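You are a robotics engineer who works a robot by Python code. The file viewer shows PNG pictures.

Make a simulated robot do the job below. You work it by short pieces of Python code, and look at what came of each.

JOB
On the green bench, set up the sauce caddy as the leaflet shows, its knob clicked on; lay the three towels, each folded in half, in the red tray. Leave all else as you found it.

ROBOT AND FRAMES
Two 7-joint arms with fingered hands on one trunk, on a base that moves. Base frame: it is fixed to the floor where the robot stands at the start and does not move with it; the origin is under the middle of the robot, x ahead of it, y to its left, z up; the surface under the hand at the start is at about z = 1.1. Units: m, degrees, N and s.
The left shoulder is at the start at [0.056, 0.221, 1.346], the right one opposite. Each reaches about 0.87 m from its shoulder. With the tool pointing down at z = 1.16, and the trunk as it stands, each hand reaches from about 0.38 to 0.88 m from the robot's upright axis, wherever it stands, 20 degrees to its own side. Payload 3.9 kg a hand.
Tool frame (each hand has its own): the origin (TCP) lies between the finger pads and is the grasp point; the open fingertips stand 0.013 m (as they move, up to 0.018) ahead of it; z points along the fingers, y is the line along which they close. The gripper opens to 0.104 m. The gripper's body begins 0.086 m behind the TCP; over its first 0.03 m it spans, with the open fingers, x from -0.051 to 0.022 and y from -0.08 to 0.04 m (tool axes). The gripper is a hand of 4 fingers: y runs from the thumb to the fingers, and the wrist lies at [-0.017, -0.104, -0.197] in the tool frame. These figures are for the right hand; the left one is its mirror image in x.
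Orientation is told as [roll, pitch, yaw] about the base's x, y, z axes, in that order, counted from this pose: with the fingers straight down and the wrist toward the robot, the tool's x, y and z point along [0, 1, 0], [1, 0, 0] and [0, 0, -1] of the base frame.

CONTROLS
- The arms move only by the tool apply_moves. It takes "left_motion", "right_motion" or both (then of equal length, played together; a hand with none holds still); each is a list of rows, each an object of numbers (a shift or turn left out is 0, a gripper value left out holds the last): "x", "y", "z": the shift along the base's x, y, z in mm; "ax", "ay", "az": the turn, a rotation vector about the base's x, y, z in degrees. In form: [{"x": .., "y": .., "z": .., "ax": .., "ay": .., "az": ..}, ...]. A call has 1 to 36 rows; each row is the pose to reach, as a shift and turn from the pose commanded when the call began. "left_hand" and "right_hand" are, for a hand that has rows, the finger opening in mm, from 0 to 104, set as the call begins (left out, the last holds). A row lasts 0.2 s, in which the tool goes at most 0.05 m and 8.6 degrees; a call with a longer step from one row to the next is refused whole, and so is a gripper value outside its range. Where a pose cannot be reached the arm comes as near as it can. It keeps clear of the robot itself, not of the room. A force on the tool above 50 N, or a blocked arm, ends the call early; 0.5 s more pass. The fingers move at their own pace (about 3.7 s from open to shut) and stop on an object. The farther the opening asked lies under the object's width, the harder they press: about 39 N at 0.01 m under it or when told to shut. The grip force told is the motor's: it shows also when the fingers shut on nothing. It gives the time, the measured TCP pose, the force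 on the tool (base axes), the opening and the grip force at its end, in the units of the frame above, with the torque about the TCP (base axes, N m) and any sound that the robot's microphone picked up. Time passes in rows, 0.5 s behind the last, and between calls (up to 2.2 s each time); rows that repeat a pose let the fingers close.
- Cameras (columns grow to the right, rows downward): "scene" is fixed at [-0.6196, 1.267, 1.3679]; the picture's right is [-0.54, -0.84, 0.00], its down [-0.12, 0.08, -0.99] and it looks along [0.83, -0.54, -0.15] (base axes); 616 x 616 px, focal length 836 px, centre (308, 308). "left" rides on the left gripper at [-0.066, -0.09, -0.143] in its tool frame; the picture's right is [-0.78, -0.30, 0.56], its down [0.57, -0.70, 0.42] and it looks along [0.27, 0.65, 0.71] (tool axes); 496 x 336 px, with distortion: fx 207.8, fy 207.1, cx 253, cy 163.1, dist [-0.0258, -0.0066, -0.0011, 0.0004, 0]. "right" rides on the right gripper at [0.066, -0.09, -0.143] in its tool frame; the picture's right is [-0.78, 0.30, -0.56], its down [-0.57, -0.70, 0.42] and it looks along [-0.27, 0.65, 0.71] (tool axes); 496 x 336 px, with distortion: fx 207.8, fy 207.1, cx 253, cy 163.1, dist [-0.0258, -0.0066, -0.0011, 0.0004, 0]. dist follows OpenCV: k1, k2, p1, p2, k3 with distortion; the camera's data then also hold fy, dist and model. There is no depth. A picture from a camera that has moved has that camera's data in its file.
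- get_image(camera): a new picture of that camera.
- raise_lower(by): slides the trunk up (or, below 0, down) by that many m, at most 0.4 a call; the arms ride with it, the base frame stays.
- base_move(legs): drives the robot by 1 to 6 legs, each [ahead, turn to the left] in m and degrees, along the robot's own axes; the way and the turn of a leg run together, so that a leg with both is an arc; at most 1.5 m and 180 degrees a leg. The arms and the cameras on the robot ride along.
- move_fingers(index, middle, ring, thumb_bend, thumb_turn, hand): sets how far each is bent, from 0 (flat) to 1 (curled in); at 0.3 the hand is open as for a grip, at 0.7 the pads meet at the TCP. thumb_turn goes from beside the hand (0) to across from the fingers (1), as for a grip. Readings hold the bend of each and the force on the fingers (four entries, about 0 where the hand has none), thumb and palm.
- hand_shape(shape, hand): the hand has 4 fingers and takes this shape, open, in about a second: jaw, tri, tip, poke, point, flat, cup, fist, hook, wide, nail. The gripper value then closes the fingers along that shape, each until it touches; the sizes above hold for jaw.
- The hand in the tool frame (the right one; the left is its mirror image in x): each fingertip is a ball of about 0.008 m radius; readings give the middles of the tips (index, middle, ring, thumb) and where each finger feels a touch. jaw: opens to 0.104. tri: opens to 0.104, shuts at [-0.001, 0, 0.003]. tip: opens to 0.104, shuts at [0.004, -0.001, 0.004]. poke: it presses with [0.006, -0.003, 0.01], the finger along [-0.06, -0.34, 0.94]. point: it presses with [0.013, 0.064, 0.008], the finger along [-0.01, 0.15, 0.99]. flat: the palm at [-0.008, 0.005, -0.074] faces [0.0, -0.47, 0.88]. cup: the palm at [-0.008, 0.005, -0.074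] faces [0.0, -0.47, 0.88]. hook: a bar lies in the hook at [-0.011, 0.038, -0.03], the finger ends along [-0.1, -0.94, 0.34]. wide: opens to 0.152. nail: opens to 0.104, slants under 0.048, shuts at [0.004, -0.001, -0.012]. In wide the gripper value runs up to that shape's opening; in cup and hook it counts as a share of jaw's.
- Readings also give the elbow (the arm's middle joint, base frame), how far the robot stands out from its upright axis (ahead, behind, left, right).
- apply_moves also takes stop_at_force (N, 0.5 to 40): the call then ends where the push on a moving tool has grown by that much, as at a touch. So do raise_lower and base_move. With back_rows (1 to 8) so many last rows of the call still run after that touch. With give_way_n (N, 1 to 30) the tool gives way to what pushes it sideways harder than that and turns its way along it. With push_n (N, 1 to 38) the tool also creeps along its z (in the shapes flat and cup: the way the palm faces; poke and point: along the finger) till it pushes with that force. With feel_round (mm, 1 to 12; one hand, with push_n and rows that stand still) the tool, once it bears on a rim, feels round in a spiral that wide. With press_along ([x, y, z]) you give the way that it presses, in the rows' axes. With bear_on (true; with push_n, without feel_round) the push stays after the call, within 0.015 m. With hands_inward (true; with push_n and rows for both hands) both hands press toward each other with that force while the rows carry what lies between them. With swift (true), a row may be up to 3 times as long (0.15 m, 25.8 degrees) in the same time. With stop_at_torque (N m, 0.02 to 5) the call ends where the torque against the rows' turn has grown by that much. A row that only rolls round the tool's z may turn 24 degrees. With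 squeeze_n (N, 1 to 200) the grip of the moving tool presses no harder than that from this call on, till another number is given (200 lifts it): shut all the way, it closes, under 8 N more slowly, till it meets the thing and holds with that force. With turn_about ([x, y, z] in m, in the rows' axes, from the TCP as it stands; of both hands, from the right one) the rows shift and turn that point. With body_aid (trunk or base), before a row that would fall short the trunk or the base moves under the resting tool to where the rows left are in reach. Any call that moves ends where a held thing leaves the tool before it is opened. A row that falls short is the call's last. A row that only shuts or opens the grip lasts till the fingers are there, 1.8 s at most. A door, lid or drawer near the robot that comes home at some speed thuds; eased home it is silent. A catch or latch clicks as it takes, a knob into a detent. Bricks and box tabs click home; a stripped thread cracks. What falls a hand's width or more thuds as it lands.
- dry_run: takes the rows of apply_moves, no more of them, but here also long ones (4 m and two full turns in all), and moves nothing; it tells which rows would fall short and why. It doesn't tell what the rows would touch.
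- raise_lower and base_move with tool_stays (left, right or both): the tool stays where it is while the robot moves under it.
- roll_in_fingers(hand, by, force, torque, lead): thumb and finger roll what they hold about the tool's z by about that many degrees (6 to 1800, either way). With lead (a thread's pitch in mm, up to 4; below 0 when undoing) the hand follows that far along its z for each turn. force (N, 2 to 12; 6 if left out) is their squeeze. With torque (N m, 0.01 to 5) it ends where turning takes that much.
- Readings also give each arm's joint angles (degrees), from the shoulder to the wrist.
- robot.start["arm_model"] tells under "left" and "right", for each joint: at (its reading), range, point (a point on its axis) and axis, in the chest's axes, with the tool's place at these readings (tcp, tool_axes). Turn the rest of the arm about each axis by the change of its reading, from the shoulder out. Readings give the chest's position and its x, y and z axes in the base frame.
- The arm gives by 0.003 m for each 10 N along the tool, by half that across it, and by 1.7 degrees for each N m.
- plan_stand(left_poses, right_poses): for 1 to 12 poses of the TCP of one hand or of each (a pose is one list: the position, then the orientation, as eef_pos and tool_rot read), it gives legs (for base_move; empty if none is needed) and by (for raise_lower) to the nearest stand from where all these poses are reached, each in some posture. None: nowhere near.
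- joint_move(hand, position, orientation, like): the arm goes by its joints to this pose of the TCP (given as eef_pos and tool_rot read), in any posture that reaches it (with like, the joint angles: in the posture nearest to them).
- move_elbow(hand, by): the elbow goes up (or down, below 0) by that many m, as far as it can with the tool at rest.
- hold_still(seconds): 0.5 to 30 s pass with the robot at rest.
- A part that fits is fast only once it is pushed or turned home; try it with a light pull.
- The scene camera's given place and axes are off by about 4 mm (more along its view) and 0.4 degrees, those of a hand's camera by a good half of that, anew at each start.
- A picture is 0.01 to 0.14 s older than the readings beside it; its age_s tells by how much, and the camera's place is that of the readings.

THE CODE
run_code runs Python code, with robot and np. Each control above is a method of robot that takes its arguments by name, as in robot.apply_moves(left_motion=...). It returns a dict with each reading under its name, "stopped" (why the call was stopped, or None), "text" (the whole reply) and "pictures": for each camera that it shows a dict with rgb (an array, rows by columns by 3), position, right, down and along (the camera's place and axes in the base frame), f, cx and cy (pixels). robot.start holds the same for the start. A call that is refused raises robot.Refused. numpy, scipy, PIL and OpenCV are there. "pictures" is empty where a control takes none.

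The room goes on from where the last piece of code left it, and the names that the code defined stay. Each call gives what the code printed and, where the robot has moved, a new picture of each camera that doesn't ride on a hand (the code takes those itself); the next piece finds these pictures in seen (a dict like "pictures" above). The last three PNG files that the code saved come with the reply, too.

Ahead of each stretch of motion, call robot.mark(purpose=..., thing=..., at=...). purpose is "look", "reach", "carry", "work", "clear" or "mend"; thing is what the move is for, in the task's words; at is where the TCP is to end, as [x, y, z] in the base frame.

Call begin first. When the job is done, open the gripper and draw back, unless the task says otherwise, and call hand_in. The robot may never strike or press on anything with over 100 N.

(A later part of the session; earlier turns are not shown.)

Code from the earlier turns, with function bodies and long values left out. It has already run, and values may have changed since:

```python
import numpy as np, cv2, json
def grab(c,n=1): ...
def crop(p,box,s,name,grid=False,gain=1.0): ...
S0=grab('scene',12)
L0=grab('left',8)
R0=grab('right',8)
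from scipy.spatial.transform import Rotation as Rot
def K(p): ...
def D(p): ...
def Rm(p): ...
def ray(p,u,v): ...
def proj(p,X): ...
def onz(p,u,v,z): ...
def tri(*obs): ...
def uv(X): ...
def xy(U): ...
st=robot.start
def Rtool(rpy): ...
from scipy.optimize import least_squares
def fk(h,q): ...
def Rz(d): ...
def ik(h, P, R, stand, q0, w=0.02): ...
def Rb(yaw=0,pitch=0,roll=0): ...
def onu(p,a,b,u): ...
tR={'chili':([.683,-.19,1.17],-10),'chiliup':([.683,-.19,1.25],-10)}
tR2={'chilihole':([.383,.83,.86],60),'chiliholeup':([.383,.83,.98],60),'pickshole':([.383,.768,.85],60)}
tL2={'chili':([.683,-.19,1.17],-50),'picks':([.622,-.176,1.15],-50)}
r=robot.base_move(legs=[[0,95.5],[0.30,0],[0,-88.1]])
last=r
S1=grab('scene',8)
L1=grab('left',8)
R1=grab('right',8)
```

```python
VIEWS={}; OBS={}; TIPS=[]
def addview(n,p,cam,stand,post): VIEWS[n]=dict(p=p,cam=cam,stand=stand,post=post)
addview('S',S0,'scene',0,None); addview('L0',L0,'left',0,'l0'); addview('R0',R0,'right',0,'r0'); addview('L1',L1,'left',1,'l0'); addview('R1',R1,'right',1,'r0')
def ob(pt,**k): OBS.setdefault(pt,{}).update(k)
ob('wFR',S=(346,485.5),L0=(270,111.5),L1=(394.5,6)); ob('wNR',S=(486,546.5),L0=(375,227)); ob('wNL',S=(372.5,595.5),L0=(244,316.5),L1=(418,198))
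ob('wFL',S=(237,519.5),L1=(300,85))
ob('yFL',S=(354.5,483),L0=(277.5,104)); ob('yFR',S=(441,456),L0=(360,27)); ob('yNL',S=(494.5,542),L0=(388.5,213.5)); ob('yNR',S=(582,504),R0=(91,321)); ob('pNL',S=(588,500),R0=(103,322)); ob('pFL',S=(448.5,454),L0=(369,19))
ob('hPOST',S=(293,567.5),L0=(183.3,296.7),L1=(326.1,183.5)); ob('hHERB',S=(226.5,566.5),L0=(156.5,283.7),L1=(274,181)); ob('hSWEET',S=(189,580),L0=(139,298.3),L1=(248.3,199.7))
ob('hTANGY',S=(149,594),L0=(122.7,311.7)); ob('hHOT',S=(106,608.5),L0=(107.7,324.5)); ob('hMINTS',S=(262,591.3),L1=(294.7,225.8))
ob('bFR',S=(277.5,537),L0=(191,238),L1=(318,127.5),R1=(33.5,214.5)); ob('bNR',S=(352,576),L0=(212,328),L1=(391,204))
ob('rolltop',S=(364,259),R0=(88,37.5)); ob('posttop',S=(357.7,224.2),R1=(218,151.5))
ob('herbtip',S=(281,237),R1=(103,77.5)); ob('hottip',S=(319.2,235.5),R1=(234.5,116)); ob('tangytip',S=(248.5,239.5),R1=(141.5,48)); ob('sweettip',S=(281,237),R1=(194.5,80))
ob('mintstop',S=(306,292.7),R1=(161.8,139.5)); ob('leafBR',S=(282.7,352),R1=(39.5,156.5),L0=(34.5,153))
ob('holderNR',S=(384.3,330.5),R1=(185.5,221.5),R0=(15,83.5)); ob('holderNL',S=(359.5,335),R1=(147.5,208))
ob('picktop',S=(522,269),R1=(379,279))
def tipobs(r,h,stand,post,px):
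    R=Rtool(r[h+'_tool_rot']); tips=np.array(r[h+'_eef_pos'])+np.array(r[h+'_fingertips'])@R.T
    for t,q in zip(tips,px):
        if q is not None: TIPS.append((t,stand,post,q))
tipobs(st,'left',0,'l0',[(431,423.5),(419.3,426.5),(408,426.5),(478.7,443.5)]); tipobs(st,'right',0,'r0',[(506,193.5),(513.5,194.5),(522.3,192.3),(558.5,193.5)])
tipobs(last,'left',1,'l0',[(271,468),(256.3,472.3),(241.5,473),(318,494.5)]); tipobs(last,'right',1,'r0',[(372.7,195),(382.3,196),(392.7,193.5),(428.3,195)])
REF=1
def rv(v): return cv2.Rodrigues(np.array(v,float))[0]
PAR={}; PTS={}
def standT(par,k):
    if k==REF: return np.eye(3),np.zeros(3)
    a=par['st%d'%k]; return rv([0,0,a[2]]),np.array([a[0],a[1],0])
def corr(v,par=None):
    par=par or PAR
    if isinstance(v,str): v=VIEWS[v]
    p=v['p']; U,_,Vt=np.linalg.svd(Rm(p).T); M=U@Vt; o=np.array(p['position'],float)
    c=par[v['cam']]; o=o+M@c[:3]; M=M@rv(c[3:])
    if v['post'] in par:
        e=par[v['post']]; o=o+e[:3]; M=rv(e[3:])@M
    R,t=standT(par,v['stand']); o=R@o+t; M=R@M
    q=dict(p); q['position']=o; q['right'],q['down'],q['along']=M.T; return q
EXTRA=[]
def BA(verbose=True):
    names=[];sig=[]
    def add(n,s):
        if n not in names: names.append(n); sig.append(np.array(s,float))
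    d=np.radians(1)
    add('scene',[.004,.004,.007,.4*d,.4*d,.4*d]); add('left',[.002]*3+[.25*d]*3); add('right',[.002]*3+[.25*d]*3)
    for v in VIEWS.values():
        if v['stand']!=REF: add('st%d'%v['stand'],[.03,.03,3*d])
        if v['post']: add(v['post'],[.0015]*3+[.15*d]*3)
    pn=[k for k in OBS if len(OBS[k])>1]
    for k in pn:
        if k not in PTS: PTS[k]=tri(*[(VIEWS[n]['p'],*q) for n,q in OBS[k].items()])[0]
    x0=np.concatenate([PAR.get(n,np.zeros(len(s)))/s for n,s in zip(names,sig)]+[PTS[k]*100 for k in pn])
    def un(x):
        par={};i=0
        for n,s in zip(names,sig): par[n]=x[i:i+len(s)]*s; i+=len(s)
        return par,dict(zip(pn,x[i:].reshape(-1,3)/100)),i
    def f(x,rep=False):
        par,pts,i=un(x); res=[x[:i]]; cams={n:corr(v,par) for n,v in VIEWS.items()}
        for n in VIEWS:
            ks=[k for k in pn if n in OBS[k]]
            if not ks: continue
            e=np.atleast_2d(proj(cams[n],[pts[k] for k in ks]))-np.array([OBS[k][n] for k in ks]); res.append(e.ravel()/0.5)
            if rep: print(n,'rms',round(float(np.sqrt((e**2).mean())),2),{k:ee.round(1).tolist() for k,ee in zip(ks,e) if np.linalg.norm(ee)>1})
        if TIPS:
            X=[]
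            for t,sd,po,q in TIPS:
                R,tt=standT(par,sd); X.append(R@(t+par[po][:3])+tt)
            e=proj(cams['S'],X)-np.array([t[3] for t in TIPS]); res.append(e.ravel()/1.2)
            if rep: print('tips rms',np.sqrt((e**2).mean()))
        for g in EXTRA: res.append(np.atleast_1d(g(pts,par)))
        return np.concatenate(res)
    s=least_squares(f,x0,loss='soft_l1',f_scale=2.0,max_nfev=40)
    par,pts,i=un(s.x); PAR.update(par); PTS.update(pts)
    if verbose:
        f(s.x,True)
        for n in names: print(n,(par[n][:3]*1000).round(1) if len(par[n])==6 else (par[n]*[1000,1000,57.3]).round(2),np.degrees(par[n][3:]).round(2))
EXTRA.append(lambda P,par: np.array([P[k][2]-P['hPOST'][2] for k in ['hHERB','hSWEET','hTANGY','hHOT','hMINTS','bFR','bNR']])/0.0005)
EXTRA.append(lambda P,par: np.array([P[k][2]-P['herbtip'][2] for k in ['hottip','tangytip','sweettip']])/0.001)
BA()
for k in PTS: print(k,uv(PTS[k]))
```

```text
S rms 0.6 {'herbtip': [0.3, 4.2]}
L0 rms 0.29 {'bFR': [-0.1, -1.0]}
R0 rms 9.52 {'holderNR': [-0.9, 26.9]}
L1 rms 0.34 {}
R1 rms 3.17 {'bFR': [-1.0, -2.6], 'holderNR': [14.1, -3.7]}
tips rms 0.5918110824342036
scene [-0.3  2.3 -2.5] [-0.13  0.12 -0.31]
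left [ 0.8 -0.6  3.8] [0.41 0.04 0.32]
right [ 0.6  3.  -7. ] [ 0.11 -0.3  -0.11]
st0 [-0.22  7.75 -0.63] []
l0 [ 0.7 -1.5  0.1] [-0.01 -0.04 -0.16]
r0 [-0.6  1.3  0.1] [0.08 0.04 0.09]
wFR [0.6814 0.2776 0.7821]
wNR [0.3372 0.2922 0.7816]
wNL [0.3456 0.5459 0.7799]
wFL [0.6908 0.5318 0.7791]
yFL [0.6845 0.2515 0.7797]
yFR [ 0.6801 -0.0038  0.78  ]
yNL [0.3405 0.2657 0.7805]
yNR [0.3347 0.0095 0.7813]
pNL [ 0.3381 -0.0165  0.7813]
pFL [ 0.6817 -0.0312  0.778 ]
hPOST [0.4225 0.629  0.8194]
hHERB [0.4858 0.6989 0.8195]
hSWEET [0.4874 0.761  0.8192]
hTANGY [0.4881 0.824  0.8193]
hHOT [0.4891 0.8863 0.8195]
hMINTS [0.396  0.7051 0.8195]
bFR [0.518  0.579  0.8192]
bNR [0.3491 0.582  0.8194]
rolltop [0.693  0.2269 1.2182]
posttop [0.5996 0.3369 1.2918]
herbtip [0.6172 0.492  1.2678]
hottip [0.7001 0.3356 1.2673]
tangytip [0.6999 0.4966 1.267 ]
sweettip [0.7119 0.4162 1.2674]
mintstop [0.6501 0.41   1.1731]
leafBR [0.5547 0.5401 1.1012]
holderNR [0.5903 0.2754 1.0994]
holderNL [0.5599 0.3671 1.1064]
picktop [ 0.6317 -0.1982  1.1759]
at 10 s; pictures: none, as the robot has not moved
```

```python
OBS['holderNR'].pop('R0'); OBS['herbtip']['S']=(281,241); OBS['bFR']['R1']=(31.5,211.5)
BA()
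for k in PTS: print(k,uv(PTS[k]))
cS=corr('S')
def width(c,X,px): 
    d=(np.array(X)-c['position'])@c['along']; return px*d/c['f']
def zat(c,X,a,b):
    o,d=ray(c,a,b); t=((np.array(X)[:2]-o[:2])@d[:2])/(d[:2]@d[:2]); return (o+t*d)[2]
P=PTS
print('post dia',width(cS,P['posttop'],12.3),'hole',width(cS,P['hPOST'],16.5),'herb',width(cS,P['herbtip'],28.5),'cap',width(cS,P['herbtip'],22.7),'hot',width(cS,P['hottip'],25),'holes',[width(cS,P[k],w) for k,w in [('hHERB',34),('hSWEET',35),('hTANGY',36.5),('hHOT',38.3),('hMINTS',27)]])
print('mints',width(cS,P['mintstop'],19),'roll',width(cS,P['rolltop'],42))
print('herb z: cap top,cap bottom,shoulder,bottom',[zat(cS,P['herbtip'],281,b) for b in (258.5,260.5,268.5,276,343)])
print('holder top z',zat(cS,P['posttop'],357,314))
crop(S1,(340,250,560,370),6,'a.png',grid=20,gain=1.5)
crop(R1,(330,220,420,336),8,'b.png',grid=10,gain=1.3)
```

```text
S rms 0.21 {}
L0 rms 0.27 {}
R0 rms 0.05 {}
L1 rms 0.3 {}
R1 rms 0.11 {}
tips rms 0.5565488293912451
scene [ 0.2  4.2 -3.8] [-0.05  0.11 -0.24]
left [-0.2 -2.   2.9] [0.19 0.08 0.23]
right [-0.   1.  -5.5] [-0.11 -0.26 -0.03]
st0 [ 2.84  6.11 -0.53] []
l0 [ 0.8 -1.4  0.2] [ 0.01 -0.01 -0.11]
r0 [-0.5  1.3  0.3] [0.03 0.08 0.02]
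wFR [0.6826 0.2786 0.7826]
wNR [0.3396 0.2909 0.781 ]
wNL [0.3461 0.5457 0.7802]
wFL [0.6893 0.5337 0.7809]
yFL [0.6857 0.2524 0.7807]
yFR [ 0.6812 -0.0017  0.7815]
yNL [0.343  0.2642 0.7798]
yNR [0.3375 0.0083 0.7808]
pNL [ 0.3409 -0.0177  0.7809]
pFL [ 0.6828 -0.029   0.7796]
hPOST [0.4228 0.6293 0.8201]
hHERB [0.4857 0.6994 0.8202]
hSWEET [0.487  0.7615 0.82  ]
hTANGY [0.4875 0.8243 0.8201]
hHOT [0.4882 0.8866 0.8203]
hMINTS [0.3957 0.7056 0.8202]
bFR [0.5185 0.5801 0.82  ]
bNR [0.3495 0.582  0.82  ]
rolltop [0.6965 0.2243 1.2182]
posttop [0.6002 0.3371 1.2921]
herbtip [0.6187 0.4913 1.2674]
hottip [0.7008 0.3353 1.2672]
tangytip [0.7012 0.4956 1.2667]
sweettip [0.7129 0.4155 1.2672]
mintstop [0.651  0.4095 1.1733]
leafBR [0.556  0.5394 1.1019]
holderNR [0.5697 0.2977 1.1053]
holderNL [0.5607 0.3671 1.1067]
picktop [ 0.6297 -0.1942  1.1774]
post dia 0.02122602362506477 hole 0.023515381909516304 herb 0.04637447016108725 cap 0.03693685868970809 hot 0.04553669145242495 holes [np.float64(0.048521726624885936), np.float64(0.04830939726676671), np.float64(0.04861956184340227), np.float64(0.04919013714661434), np.float64(0.036229740040022454)]
mints 0.03298998482690701 roll 0.08032141395255107
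herb z: cap top,cap bottom,shoulder,bottom [np.float64(1.2398695678806633), np.float64(1.2365963490561855), np.float64(1.2234799341590294), np.float64(1.2111489814453935), np.float64(1.0994969691801972)]
holder top z 1.1349569303860445
at 10 s; pictures: a.png, b.png
```

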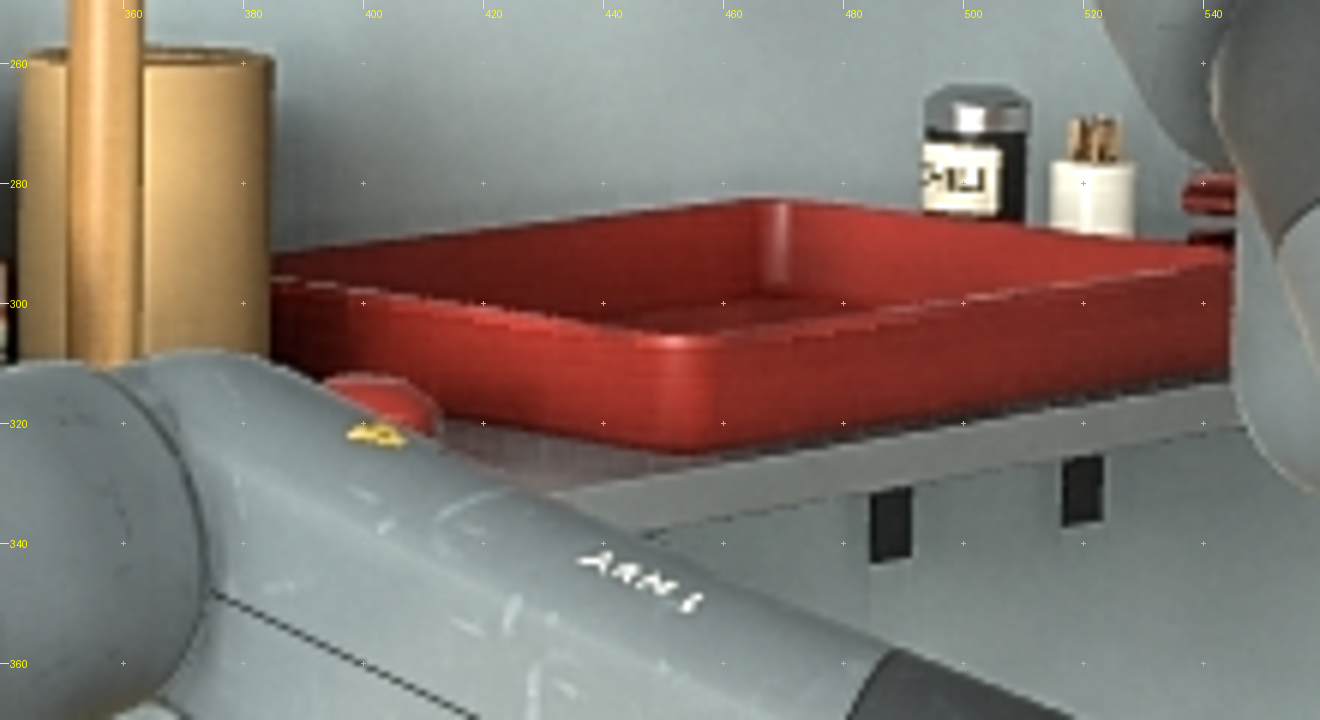

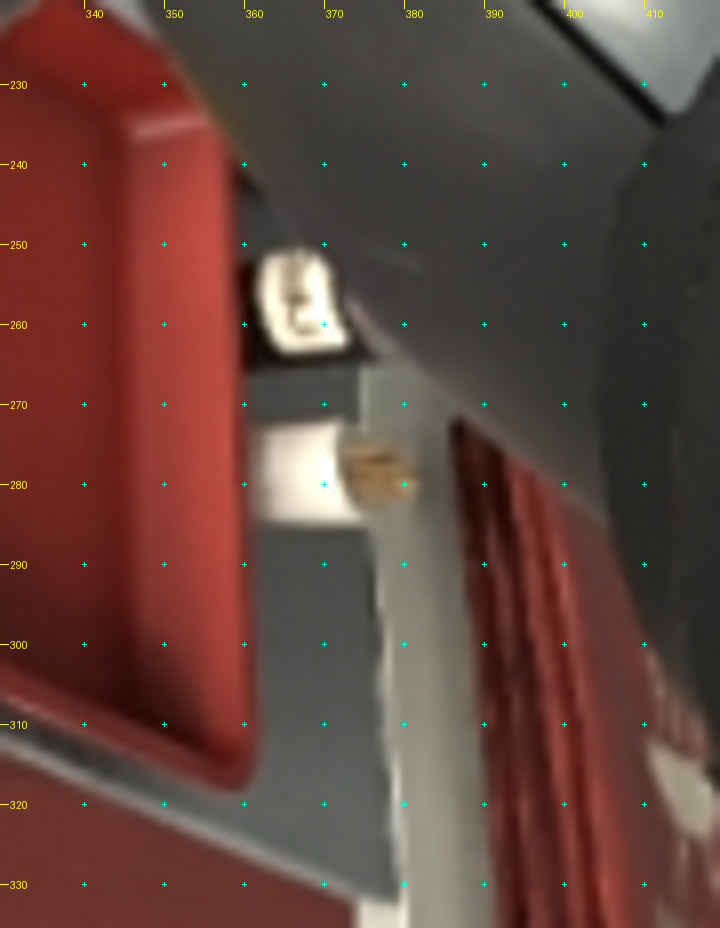

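```python
cR0,cR1,cL0,cL1=[corr(n) for n in ['R0','R1','L0','L1']]
print('wall',[uv(onz(cR1,a,b,1.10)) for a,b in [(84,64),(192,133),(236,160),(150,105)]],[uv(onz(cR0,a,b,1.10)) for a,b in [(46,36),(138,90)]])
print('bench back',[uv(onz(cL1,a,b,0.776)) for a,b in [(230,127),(290,72),(370,4)]])
print('bench front',[uv(onz(cL1,a,b,0.776)) for a,b in [(233,329),(370,261),(490,186)]])
print('shelf front',[uv(onz(cR1,a,b,1.10)) for a,b in [(70,186),(160,231),(300,298),(375,331)]])
print('knob',uv(tri((cS,400.5,321),(cR0,37.5,122),(cR1,219.3,225.7))[0]),tri((cS,400.5,321),(cR0,37.5,122),(cR1,219.3,225.7))[1])
kn=tri((cS,400.5,321),(cR0,37.5,122),(cR1,219.3,225.7))[0]; print(width(cS,kn,24),zat(cS,kn,400.5,312),zat(cS,kn,400.5,318.5),zat(cS,kn,400.5,328.5))
print('rub',uv(tri((cS,329,294),(cR1,136.7,164))[0]),width(cS,tri((cS,329,294),(cR1,136.7,164))[0],22.7))
print('leaflet top right',onu(cS,227,181,.70),[ (lambda o,d:uv(o)+uv(d)*(0.5394-uv(o)[1])/uv(d)[1])(*ray(cS,227,181))])
print('post base',uv(onz(cR1,179.3,193.3,1.135)))
def pose(h,r=None):
    r=r or last; return np.array(r[h+'_eef_pos'],float),Rtool(r[h+'_tool_rot'])
def mkpath(P0,R0_,wps,rad=0.05):
    # wps: [(P,R or None)], corners rounded; returns dense samples
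    Ps=[np.array(P0,float)]+[np.array(w[0],float) for w in wps]; Rs=[R0_]
    for w in wps: Rs.append(w[1] if len(w)>1 and w[1] is not None else Rs[-1])
    V=np.array([np.r_[p,Rot.from_matrix(R@R0_.T).as_rotvec()] for p,R in zip(Ps,Rs)])
    out=[V[0]]
    for i in range(1,len(V)-1):
        a=np.linalg.norm(V[i,:3]-V[i-1,:3])+1e-9; b=np.linalg.norm(V[i+1,:3]-V[i,:3])+1e-9
        rr=wps[i-1][2] if len(wps[i-1])>2 else rad
        A=V[i]+(V[i-1]-V[i])*min(rr/a,.5); B=V[i]+(V[i+1]-V[i])*min(rr/b,.5)
        out+=list(np.linspace(out[-1],A,30)[1:]); out+=[(1-t)**2*A+2*t*(1-t)*V[i]+t*t*B for t in np.linspace(0,1,30)[1:]]
    out+=list(np.linspace(out[-1],V[-1],30)[1:]); out=np.array(out)
    d=np.diff(out,axis=0); s=np.r_[0,np.cumsum(np.maximum(np.linalg.norm(d[:,:3],axis=1),np.linalg.norm(d[:,3:],axis=1)*0.33)+1e-9)]
    return out,s
def nrows(s,v): return max(2,int(np.ceil(s[-1]/v+2.0)))
def sample(out,s,n,ramp=2.5):
    t=np.arange(n)+0.5; w=np.minimum(1,np.minimum(t,n-t)/ramp); c=np.cumsum(w); c=c/c[-1]*s[-1]
    V=np.array([np.interp(c,s,out[:,j]) for j in range(6)]).T
    return [dict(zip(['x','y','z','ax','ay','az'],[round(float(a),2) for a in np.r_[(v[:3]-out[0,:3])*1000,np.degrees(v[3:])]])) for v in V]
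def plan(left=None,right=None,v=0.04,n=None):
    pa={h:mkpath(*pose(h),w) for h,w in (('left',left),('right',right)) if w}
    n=n or max(nrows(s,v) for o,s in pa.values())
    return {h+'_motion':sample(o,s,n) for h,(o,s) in pa.items()}
def rep(r,hs=('left','right')):
    print('t',r['t'],'stopped:',r['stopped'])
    ls=r['text'].split('\n'); print('\n'.join(l for l in ls if not l.startswith(('left_','right_','t:','trunk t','robot x','stands out','chest'))))
    for h in hs:
        print(h,'uv',uv(r[h+'_eef_pos']),'rot',r[h+'_tool_rot'],'F',r[h+'_contact_force'],'T',r[h+'_ft_torque'],'gap',r[h+'_finger_gap'],'grip',r[h+'_gripper_force'],'ff',r[h+'_finger forces'])
        print('   q',r[h+'_joint angles'],'elbow',uv(r[h+'_elbow']).round(2),'tips',r[h+'_fingertips'])
    print('chest',r['chest position'])
def do(hs=None,**k):
    global last
    r=robot.apply_moves(**k); last=r; rep(r,hs or [h for h in ('left','right') if h+'_motion' in k]); return r
def W(u,v,z,yaw=None,pitch=0,roll=0,rad=None):
    R=None if yaw is None else Rb(yaw,pitch,roll)
    return (xy([u,v,z]),R) if rad is None else (xy([u,v,z]),R,rad)
m=plan(right=[W(.60,.337,1.262,15),W(.60,.337,1.32),W(.43,.45,1.30,35),W(.423,.629,1.0,50),W(.423,.629,.94,50)],v=0.045)
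print(len(m['right_motion'])); print(robot.dry_run(**m)['text'])
```

```text
wall [array([0.7534, 0.6208, 1.1   ]), array([0.7581, 0.3754, 1.1   ]), array([0.7631, 0.2525, 1.1   ]), array([0.759 , 0.4804, 1.1   ])] [array([0.7599, 0.3465, 1.1   ]), array([0.7621, 0.1619, 1.1   ])]
bench back [array([0.7595, 0.7439, 0.776 ]), array([0.7645, 0.5234, 0.776 ]), array([0.7566, 0.2811, 0.776 ])]
bench front [array([0.3239, 0.901 , 0.776 ]), array([0.3125, 0.6484, 0.776 ]), array([0.313 , 0.4762, 0.776 ])]
shelf front [array([0.5392, 0.4804, 1.1   ]), array([0.5377, 0.329 , 1.1   ]), array([ 0.5326, -0.0064,  1.1   ]), array([ 0.5298, -0.2906,  1.1   ])]
knob [0.59   0.234  1.1116] [1.3, 1.7, 1.6]
0.04389013991731453 1.1295256517146195 1.1175070126266122 1.0989622527969019
rub [0.5872 0.4146 1.1785] 0.038009401621863836
leaflet top right [0.7    0.54   1.3645] [array([0.7009, 0.5394, 1.3645])]
post base [0.5991 0.3359 1.135 ]
19
every row is in reach
right fingertips at the last pose, as now bent (base frame): [[0.36, 0.734, 0.937], [0.38, 0.723, 0.936], [0.4, 0.71, 0.94], [0.306, 0.628, 0.939]]
at 10 s; pictures: scene
```

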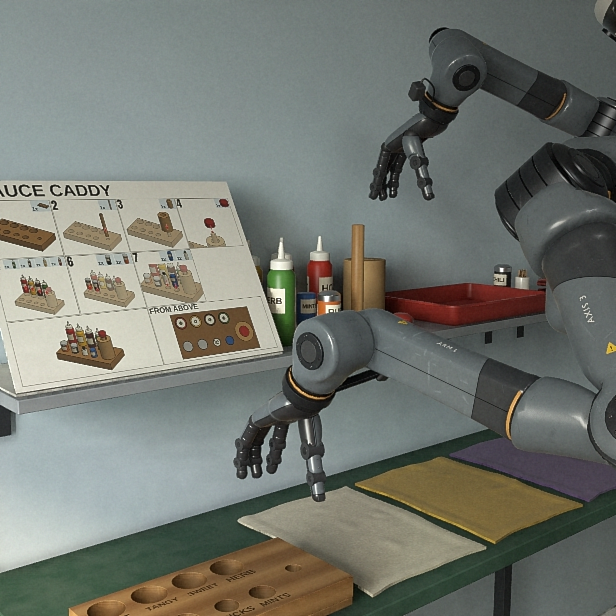

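```python
m=plan(right=[W(.600,.337,1.335,15,rad=0.03),W(.600,.337,1.312)],left=[W(.33,.87,1.0,-12)],v=0.035)
print(robot.dry_run(**m)['text'])
robot.mark(purpose='reach',thing='post of the sauce caddy',at=xy([.600,.337,1.262]).round(3).tolist())
r=do(**m,right_hand=52)
S2=grab('scene',6); L2=grab('left',6); R2=grab('right',6)
crop(L2,(0,0,496,336),3,'a.png',grid=20,gain=1.1)
crop(R2,(60,30,380,336),4,'b.png',grid=10,gain=1.2)
crop(S2,(300,130,440,260),8,'c.png',grid=10,gain=1.4)
```

```text
every row is in reach
left fingertips at the last pose, as now bent (base frame): [[0.273, 0.889, 0.997], [0.275, 0.912, 0.996], [0.277, 0.936, 1.0], [0.155, 0.91, 0.999]]
right fingertips at the last pose, as now bent (base frame): [[0.601, 0.445, 1.309], [0.611, 0.424, 1.308], [0.62, 0.402, 1.312], [0.496, 0.389, 1.311]]
t 11.7 stopped: None
left joints allow a turn about the tool's z of: [170.0, -270.0]
right joints allow a turn about the tool's z of: [100.0, -30.0]
left uv [0.3297 0.8701 1.0006] rot [0.0, -0.1, -4.3] F [-0.1, -0.2, 0.2] T [0.01, 0.0, 0.02] gap 0.1037 grip 0.0 ff [0.0, 0.0, 0.0, 0.1, 0.1, 0.0]
   q [-42.1, 35.3, 45.6, 116.5, 76.6, -69.8, -36.5] elbow [-0.05  0.7   1.17] tips [[-0.0112, 0.059, 0.0029], [0.0103, 0.0593, 0.005], [0.0345, 0.06, 0.0], [0.0006, -0.0598, 0.0005]]
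right uv [0.6003 0.3366 1.3126] rot [0.0, -0.1, 22.6] F [0.3, 0.1, 0.3] T [-0.03, 0.05, 0.01] gap 0.051 grip 0.0 ff [0.0, 0.0, 0.0, 0.1, 0.0, 0.0]
   q [95.1, 41.7, -59.3, 85.3, -106.2, 81.4, -134.5] elbow [ 0.38 -0.01  1.43] tips [[0.0097, 0.0342, 0.004], [-0.0108, 0.0331, 0.0021], [-0.0322, 0.0338, 0.0012], [-0.0003, -0.0343, 0.0034]]
chest [-0.0078, 0.3056, 1.3406]
at 12 s; pictures: scene, a.png, b.png, c.png
```

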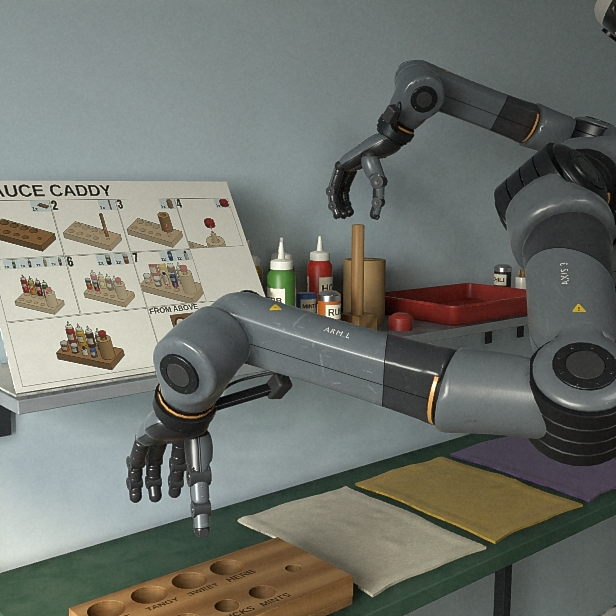

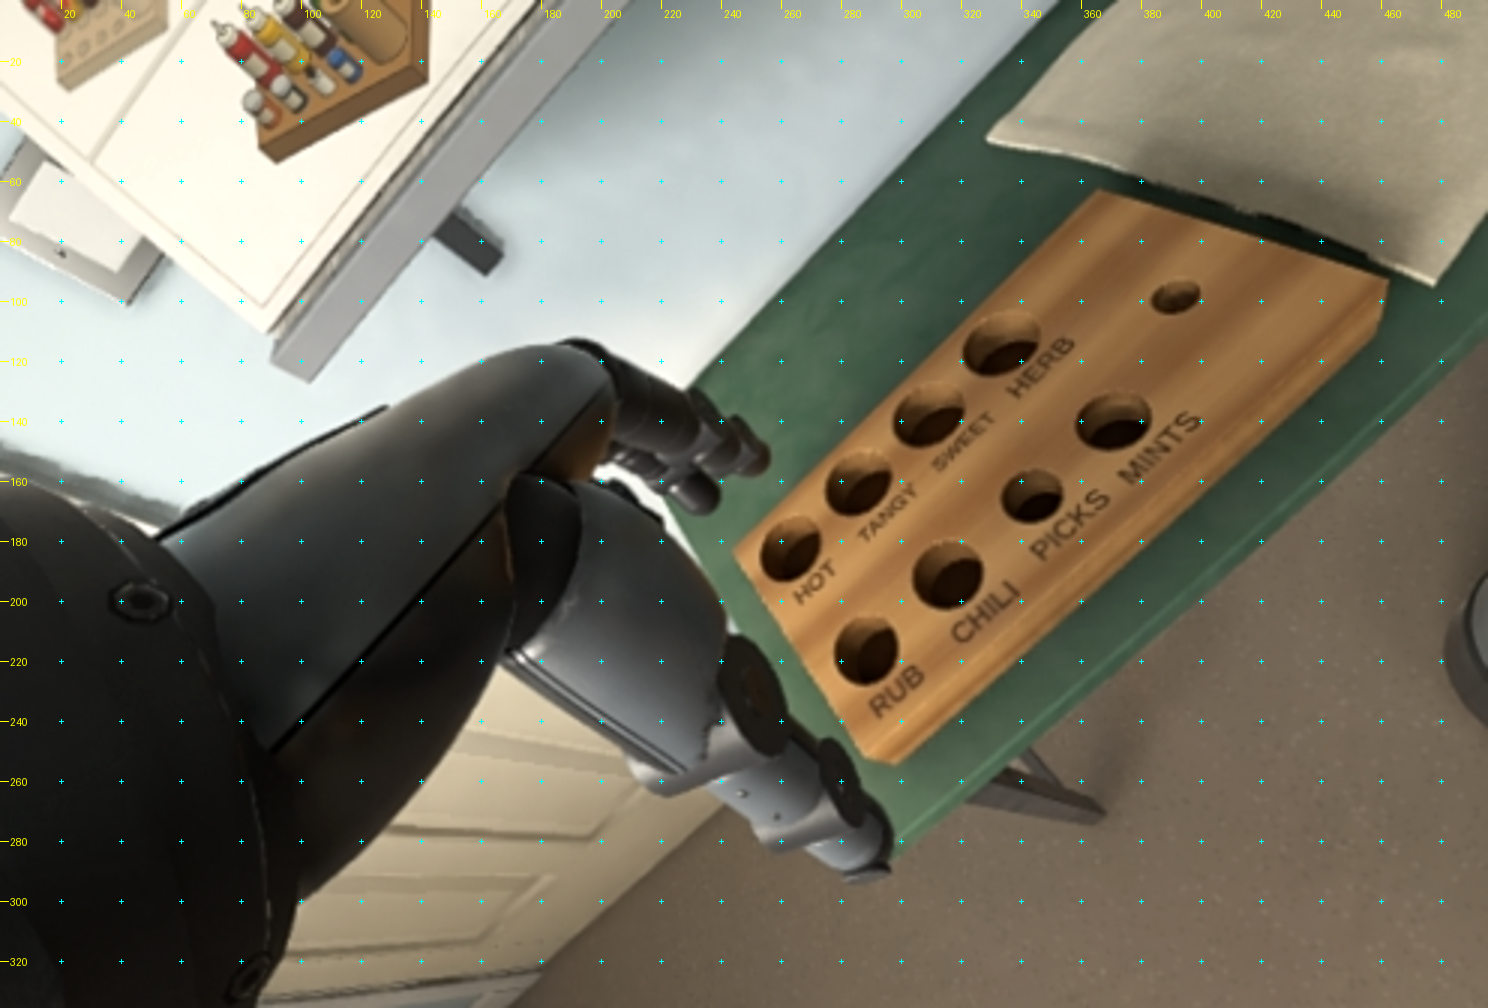

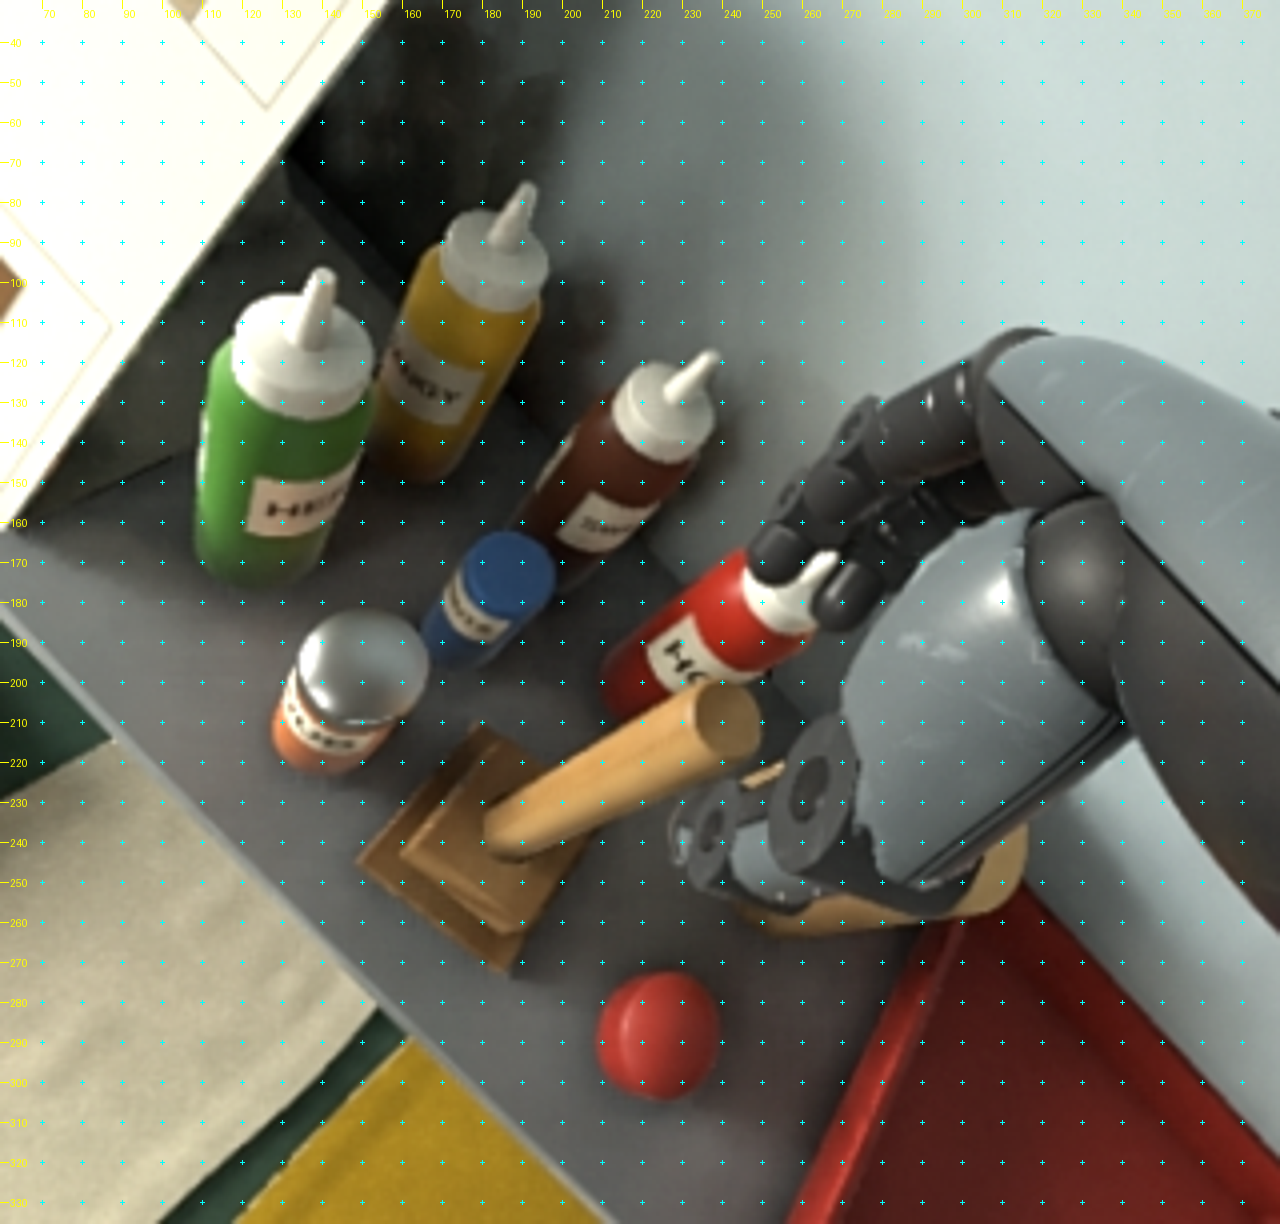

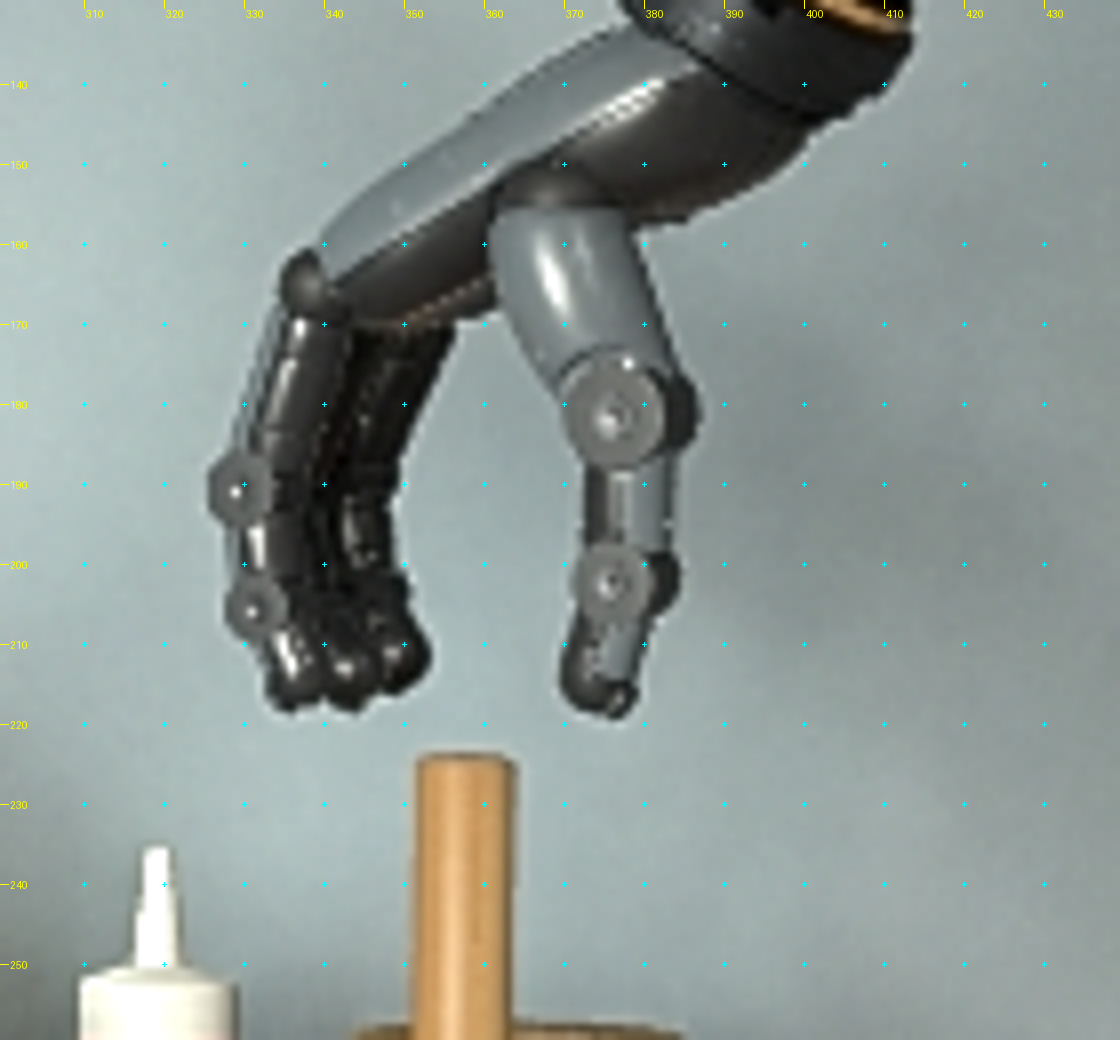

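```python
addview('L2',L2,'left',1,'l2'); addview('R2',R2,'right',1,'r2')
ob('posttop',R2=(241,209.7)); ob('herbtip',R2=(140,98.5)); ob('tangytip',R2=(191.3,76.7)); ob('sweettip',R2=(237.3,118.5)); ob('mintstop',R2=(186.7,173)); ob('holderNR',R2=(186.7,272.5)); ob('holderNL',R2=(148.3,244.5))
ob('knobc',S=(400.5,321),R0=(37.5,122),R1=(219.3,225.7),R2=(223.8,288.2))
tipobs(last,'right',1,'r2',[(336.3,214.3),(343,214),(349.5,212),(374,214.5)])
crop(L2,(240,50,470,260),6,'a.png',grid=10,gain=1.0)
BA()
for k in ['posttop','knobc','herbtip','tangytip','sweettip','hottip','mintstop','hPOST']: print(k,uv(PTS[k]))
```

```text
S rms 0.22 {}
L0 rms 0.28 {}
R0 rms 0.24 {}
L1 rms 0.3 {}
R1 rms 0.22 {}
R2 rms 0.19 {}
tips rms 0.5483918493268979
scene [ 0.2  4.5 -3.6] [-0.03  0.14 -0.18]
left [-0.3 -2.   3.2] [0.21 0.08 0.25]
right [ 0.6  0.9 -6.7] [-0.11 -0.33  0.02]
st0 [ 2.69  6.37 -0.52] []
l0 [ 0.5 -1.6  0.3] [ 0.02 -0.01 -0.12]
r0 [-0.5  0.1  0. ] [0.02 0.04 0.  ]
l2 [ 0. -0.  0.] [-0. -0. -0.]
r2 [0.2 1.4 0.2] [0.01 0.04 0.01]
posttop [0.5999 0.3359 1.2922]
knobc [0.5898 0.2332 1.1118]
herbtip [0.6187 0.4906 1.2677]
tangytip [0.7013 0.4949 1.2672]
sweettip [0.7132 0.4145 1.2675]
hottip [0.701  0.3341 1.2674]
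mintstop [0.651  0.4085 1.1734]
hPOST [0.4226 0.6292 0.8203]
at 12 s; pictures: a.png
```

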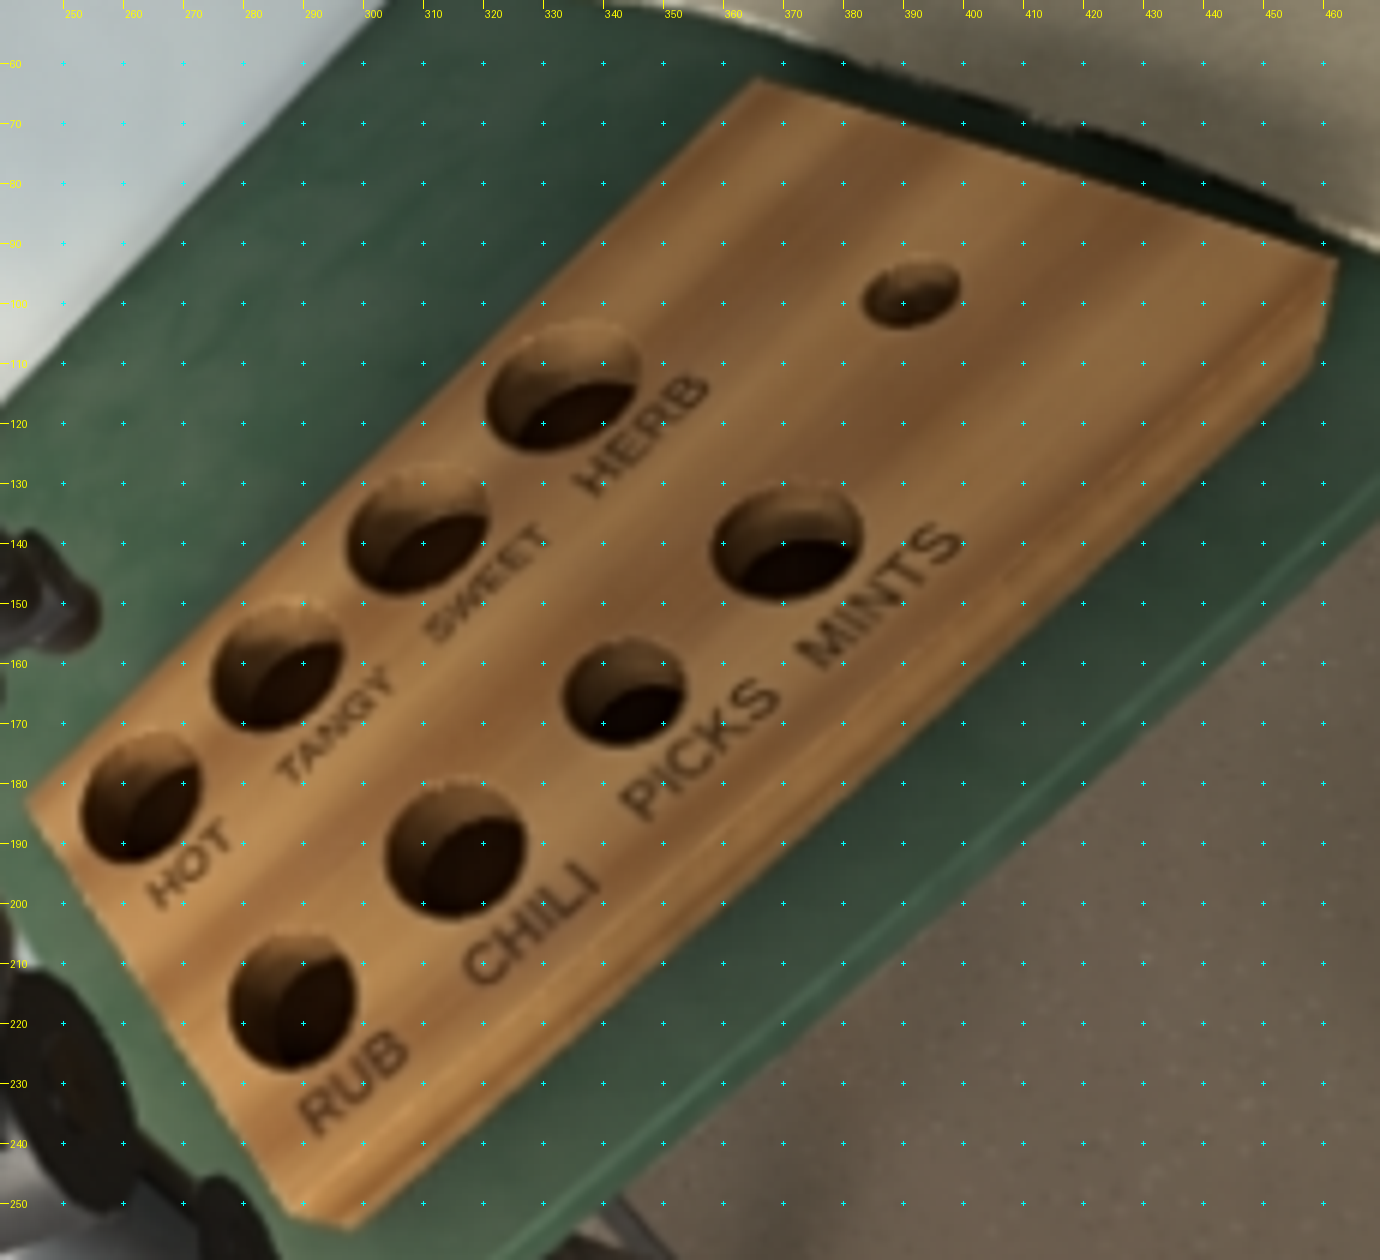

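```python
ob('hPOST',L2=(391.5,98.4)); ob('hHERB',L2=(333.5,113.7)); ob('hSWEET',L2=(309,137.5)); ob('hTANGY',L2=(285.7,160.2)); ob('hHOT',L2=(263,182.3)); ob('hMINTS',L2=(370.6,139.8))
ob('hPICKS',L2=(343.5,164.7),S=(226.3,605)); ob('hCHILI',L2=(315.4,191.2)); ob('hRUB',L2=(288.3,216.3),L1=(210.8,281.6))
ob('bFR',L2=(365.5,62.3)); ob('bNR',L2=(462.5,92.5)); ob('bFL',L2=(243.5,183),S=(68,607.5)); ob('wFL',L2=(328,46.5)); ob('wNL',L2=(477.5,95))
EXTRA.append(lambda P,par: np.array([P[k][2]-P['hPOST'][2] for k in ['hPICKS','hRUB','bFL']])/0.0005)
BA()
PTS['hCHILI']=onz(corr('L2'),315.4,191.2,PTS['hPOST'][2])
for k in PTS:
    if k[0] in 'hb': print(k,uv(PTS[k]))
def hold(h,n): return {h+'_motion':[{'x':0}]*n}
do(**plan(right=[W(.5995,.3355,1.260,15)],v=0.025))
r=do(**hold('right',1),right_hand=0,squeeze_n=25)
R3=grab('right',4); S3=grab('scene',4)
crop(R3,(140,100,340,290),5,'a.png',grid=10,gain=1.2); crop(S3,(310,170,410,350),6,'b.png',grid=10,gain=1.4)
```

```text
S rms 0.24 {}
L0 rms 0.29 {}
R0 rms 0.23 {}
L1 rms 0.28 {}
R1 rms 0.22 {}
L2 rms 0.23 {}
R2 rms 0.19 {}
tips rms 0.5513845069352232
scene [ 0.6  4.5 -4.1] [-0.03  0.13 -0.17]
left [-0.4 -2.   3.1] [0.25 0.06 0.28]
right [ 0.6  1.  -6.8] [-0.09 -0.34  0.01]
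st0 [ 3.2   5.91 -0.48] []
l0 [ 0.2 -1.7  0.3] [ 0.01  0.04 -0.07]
r0 [-0.5  0.  -0. ] [0.03 0.04 0.01]
l2 [0.5 0.1 0.1] [ 0.01 -0.05 -0.05]
r2 [0.1 1.4 0.2] [0.01 0.04 0.02]
hPOST [0.4223 0.6293 0.8204]
hHERB [0.4851 0.6993 0.8205]
hSWEET [0.4864 0.7615 0.8203]
hTANGY [0.4869 0.8242 0.8204]
hHOT [0.4874 0.8867 0.8206]
hMINTS [0.3951 0.7058 0.8205]
bFR [0.5182 0.5802 0.8203]
bNR [0.3489 0.5818 0.8203]
herbtip [0.6185 0.4907 1.2677]
hottip [0.701  0.3343 1.2674]
holderNR [0.5701 0.2962 1.1051]
holderNL [0.5604 0.367  1.1068]
hPICKS [0.3961 0.7632 0.8205]
hRUB [0.3964 0.8879 0.8204]
bFL [0.5235 0.9218 0.8204]
hCHILI [0.396  0.8257 0.8204]
t 13.0 stopped: None
right joints allow a turn about the tool's z of: [110.0, -30.0]
right uv [0.5993 0.3364 1.2595] rot [-0.1, -0.1, 22.2] F [0.0, -0.2, 0.2] T [0.01, 0.01, 0.0] gap 0.0512 grip 0.0 ff [0.0, 0.0, 0.1, 0.0, 0.0, 0.0]
   q [91.0, 42.0, -62.3, 89.3, -109.9, 77.7, -130.8] elbow [ 0.38 -0.02  1.41] tips [[0.0097, 0.0342, 0.004], [-0.0108, 0.0331, 0.0021], [-0.0322, 0.0338, 0.0012], [-0.0003, -0.0343, 0.0034]]
chest [-0.0078, 0.3058, 1.3406]
t 15.5 stopped: None
right joints allow a turn about the tool's z of: [110.0, -30.0]
right uv [0.5993 0.3366 1.26  ] rot [0.0, -0.1, 22.2] F [0.2, 0.0, 0.4] T [-0.01, 0.04, 0.01] gap 0.0137 grip 19.7 ff [10.6, 5.9, 0.1, 0.0, 16.1, 0.1]
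   q [91.0, 42.0, -62.2, 89.3, -109.9, 77.7, -130.8] elbow [ 0.38 -0.02  1.41] tips [[0.0082, 0.0143, 0.004], [-0.0108, 0.0155, 0.004], [-0.0301, 0.0083, -0.0004], [-0.0009, -0.0149, 0.0026]]
chest [-0.0078, 0.3058, 1.3406]
at 16 s; pictures: scene, a.png, b.png
```

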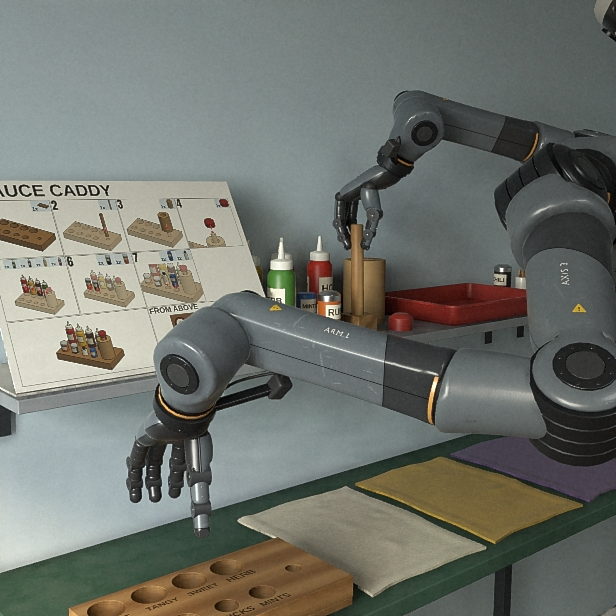

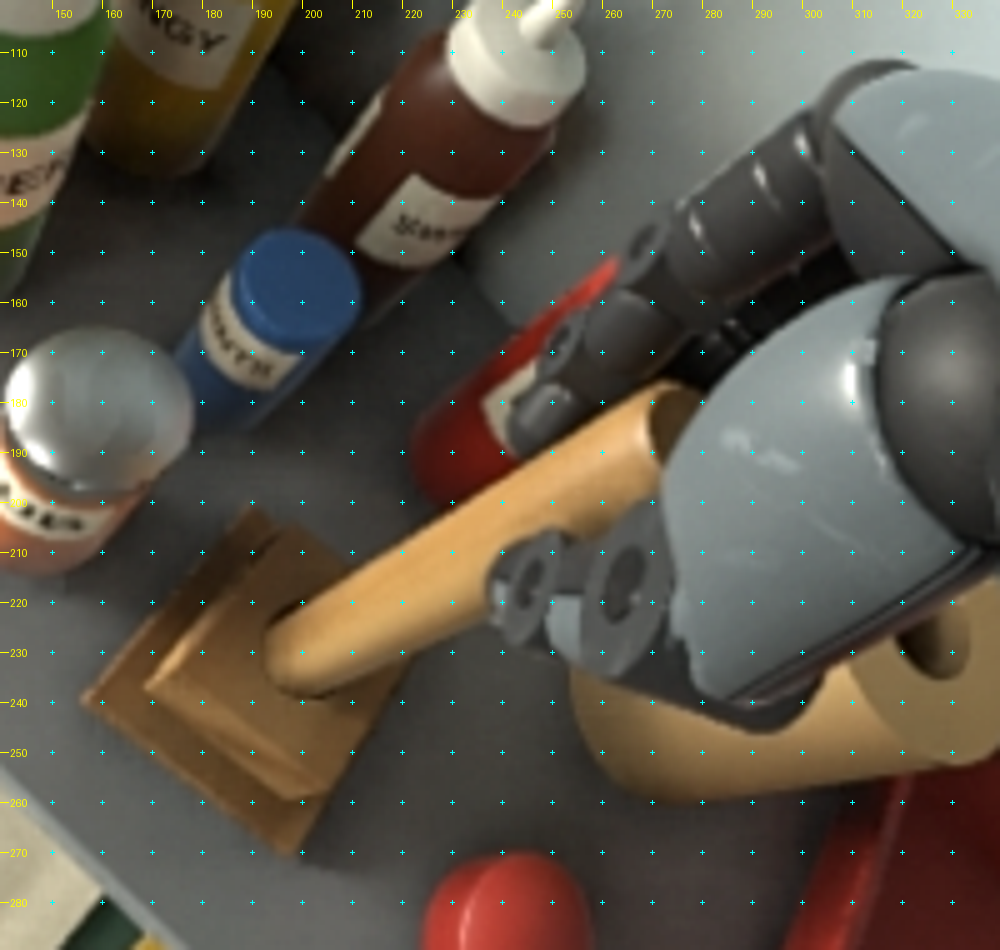

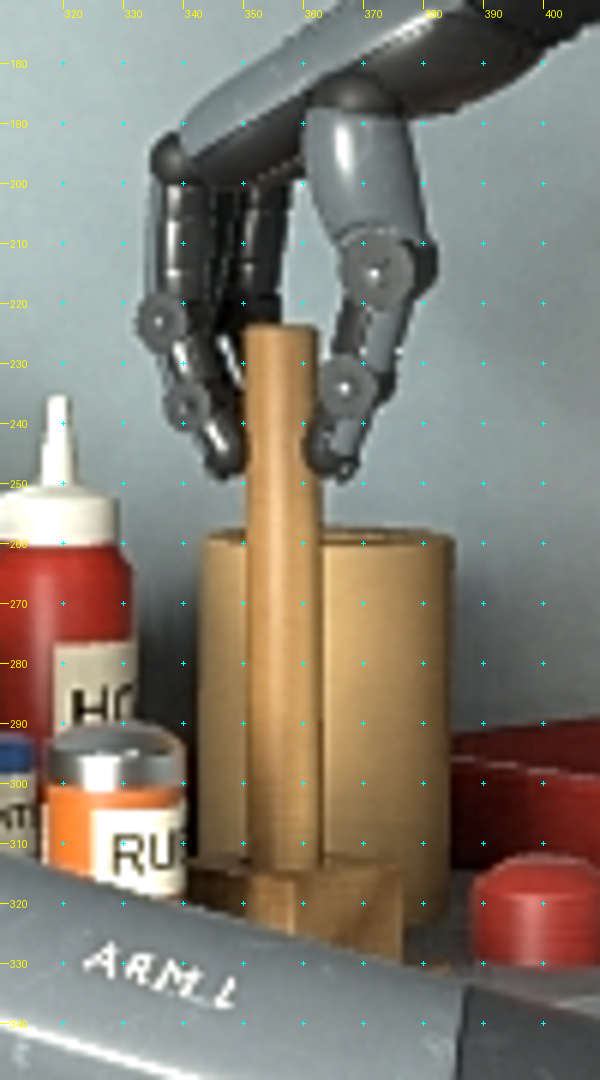

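```python
m=plan(right=[W(.5993,.3366,1.345,15,rad=0.035),W(.47,.39,1.33,25,rad=0.08),W(.4223,.6293,1.12,48,rad=0.08),W(.4223,.6293,.995,48)],v=0.04)
print(len(m['right_motion']),robot.dry_run(**m)['text'])
robot.mark(purpose='carry',thing='post of the sauce caddy',at=xy([.4223,.6293,.94]).round(3).tolist())
r=do(**m)
R4=grab('right',6); S4=grab('scene',6); L4=grab('left',6)
crop(R4,(120,130,300,300),6,'a.png',grid=10,gain=1.1); crop(S4,(240,380,350,600),6,'b.png',grid=10,gain=1.3); crop(L4,(300,0,440,130),8,'c.png',grid=10)
```

```text
18 every row is in reach
right fingertips at the last pose, as now bent (base frame): [[0.339, 0.694, 0.991], [0.355, 0.684, 0.991], [0.367, 0.667, 0.995], [0.33, 0.665, 0.993]]
t 19.6 stopped: None
right joints allow a turn about the tool's z of: [10.0, -20.0]
right uv [0.4224 0.6288 0.994 ] rot [-0.1, 0.2, 55.3] F [-0.1, -0.2, -0.2] T [0.0, 0.01, 0.01] gap 0.0118 grip 24.8 ff [14.4, 7.8, 0.1, 0.1, 21.3, 0.0]
   q [86.2, -10.1, -85.0, 61.4, -123.8, 49.8, -129.9] elbow [0.36 0.21 1.3 ] tips [[0.0082, 0.0143, 0.004], [-0.0108, 0.0155, 0.004], [-0.0301, 0.0083, -0.0004], [0.0005, -0.0153, 0.0016]]
chest [-0.0075, 0.3059, 1.3401]
at 20 s; pictures: scene, a.png, b.png, c.png
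```

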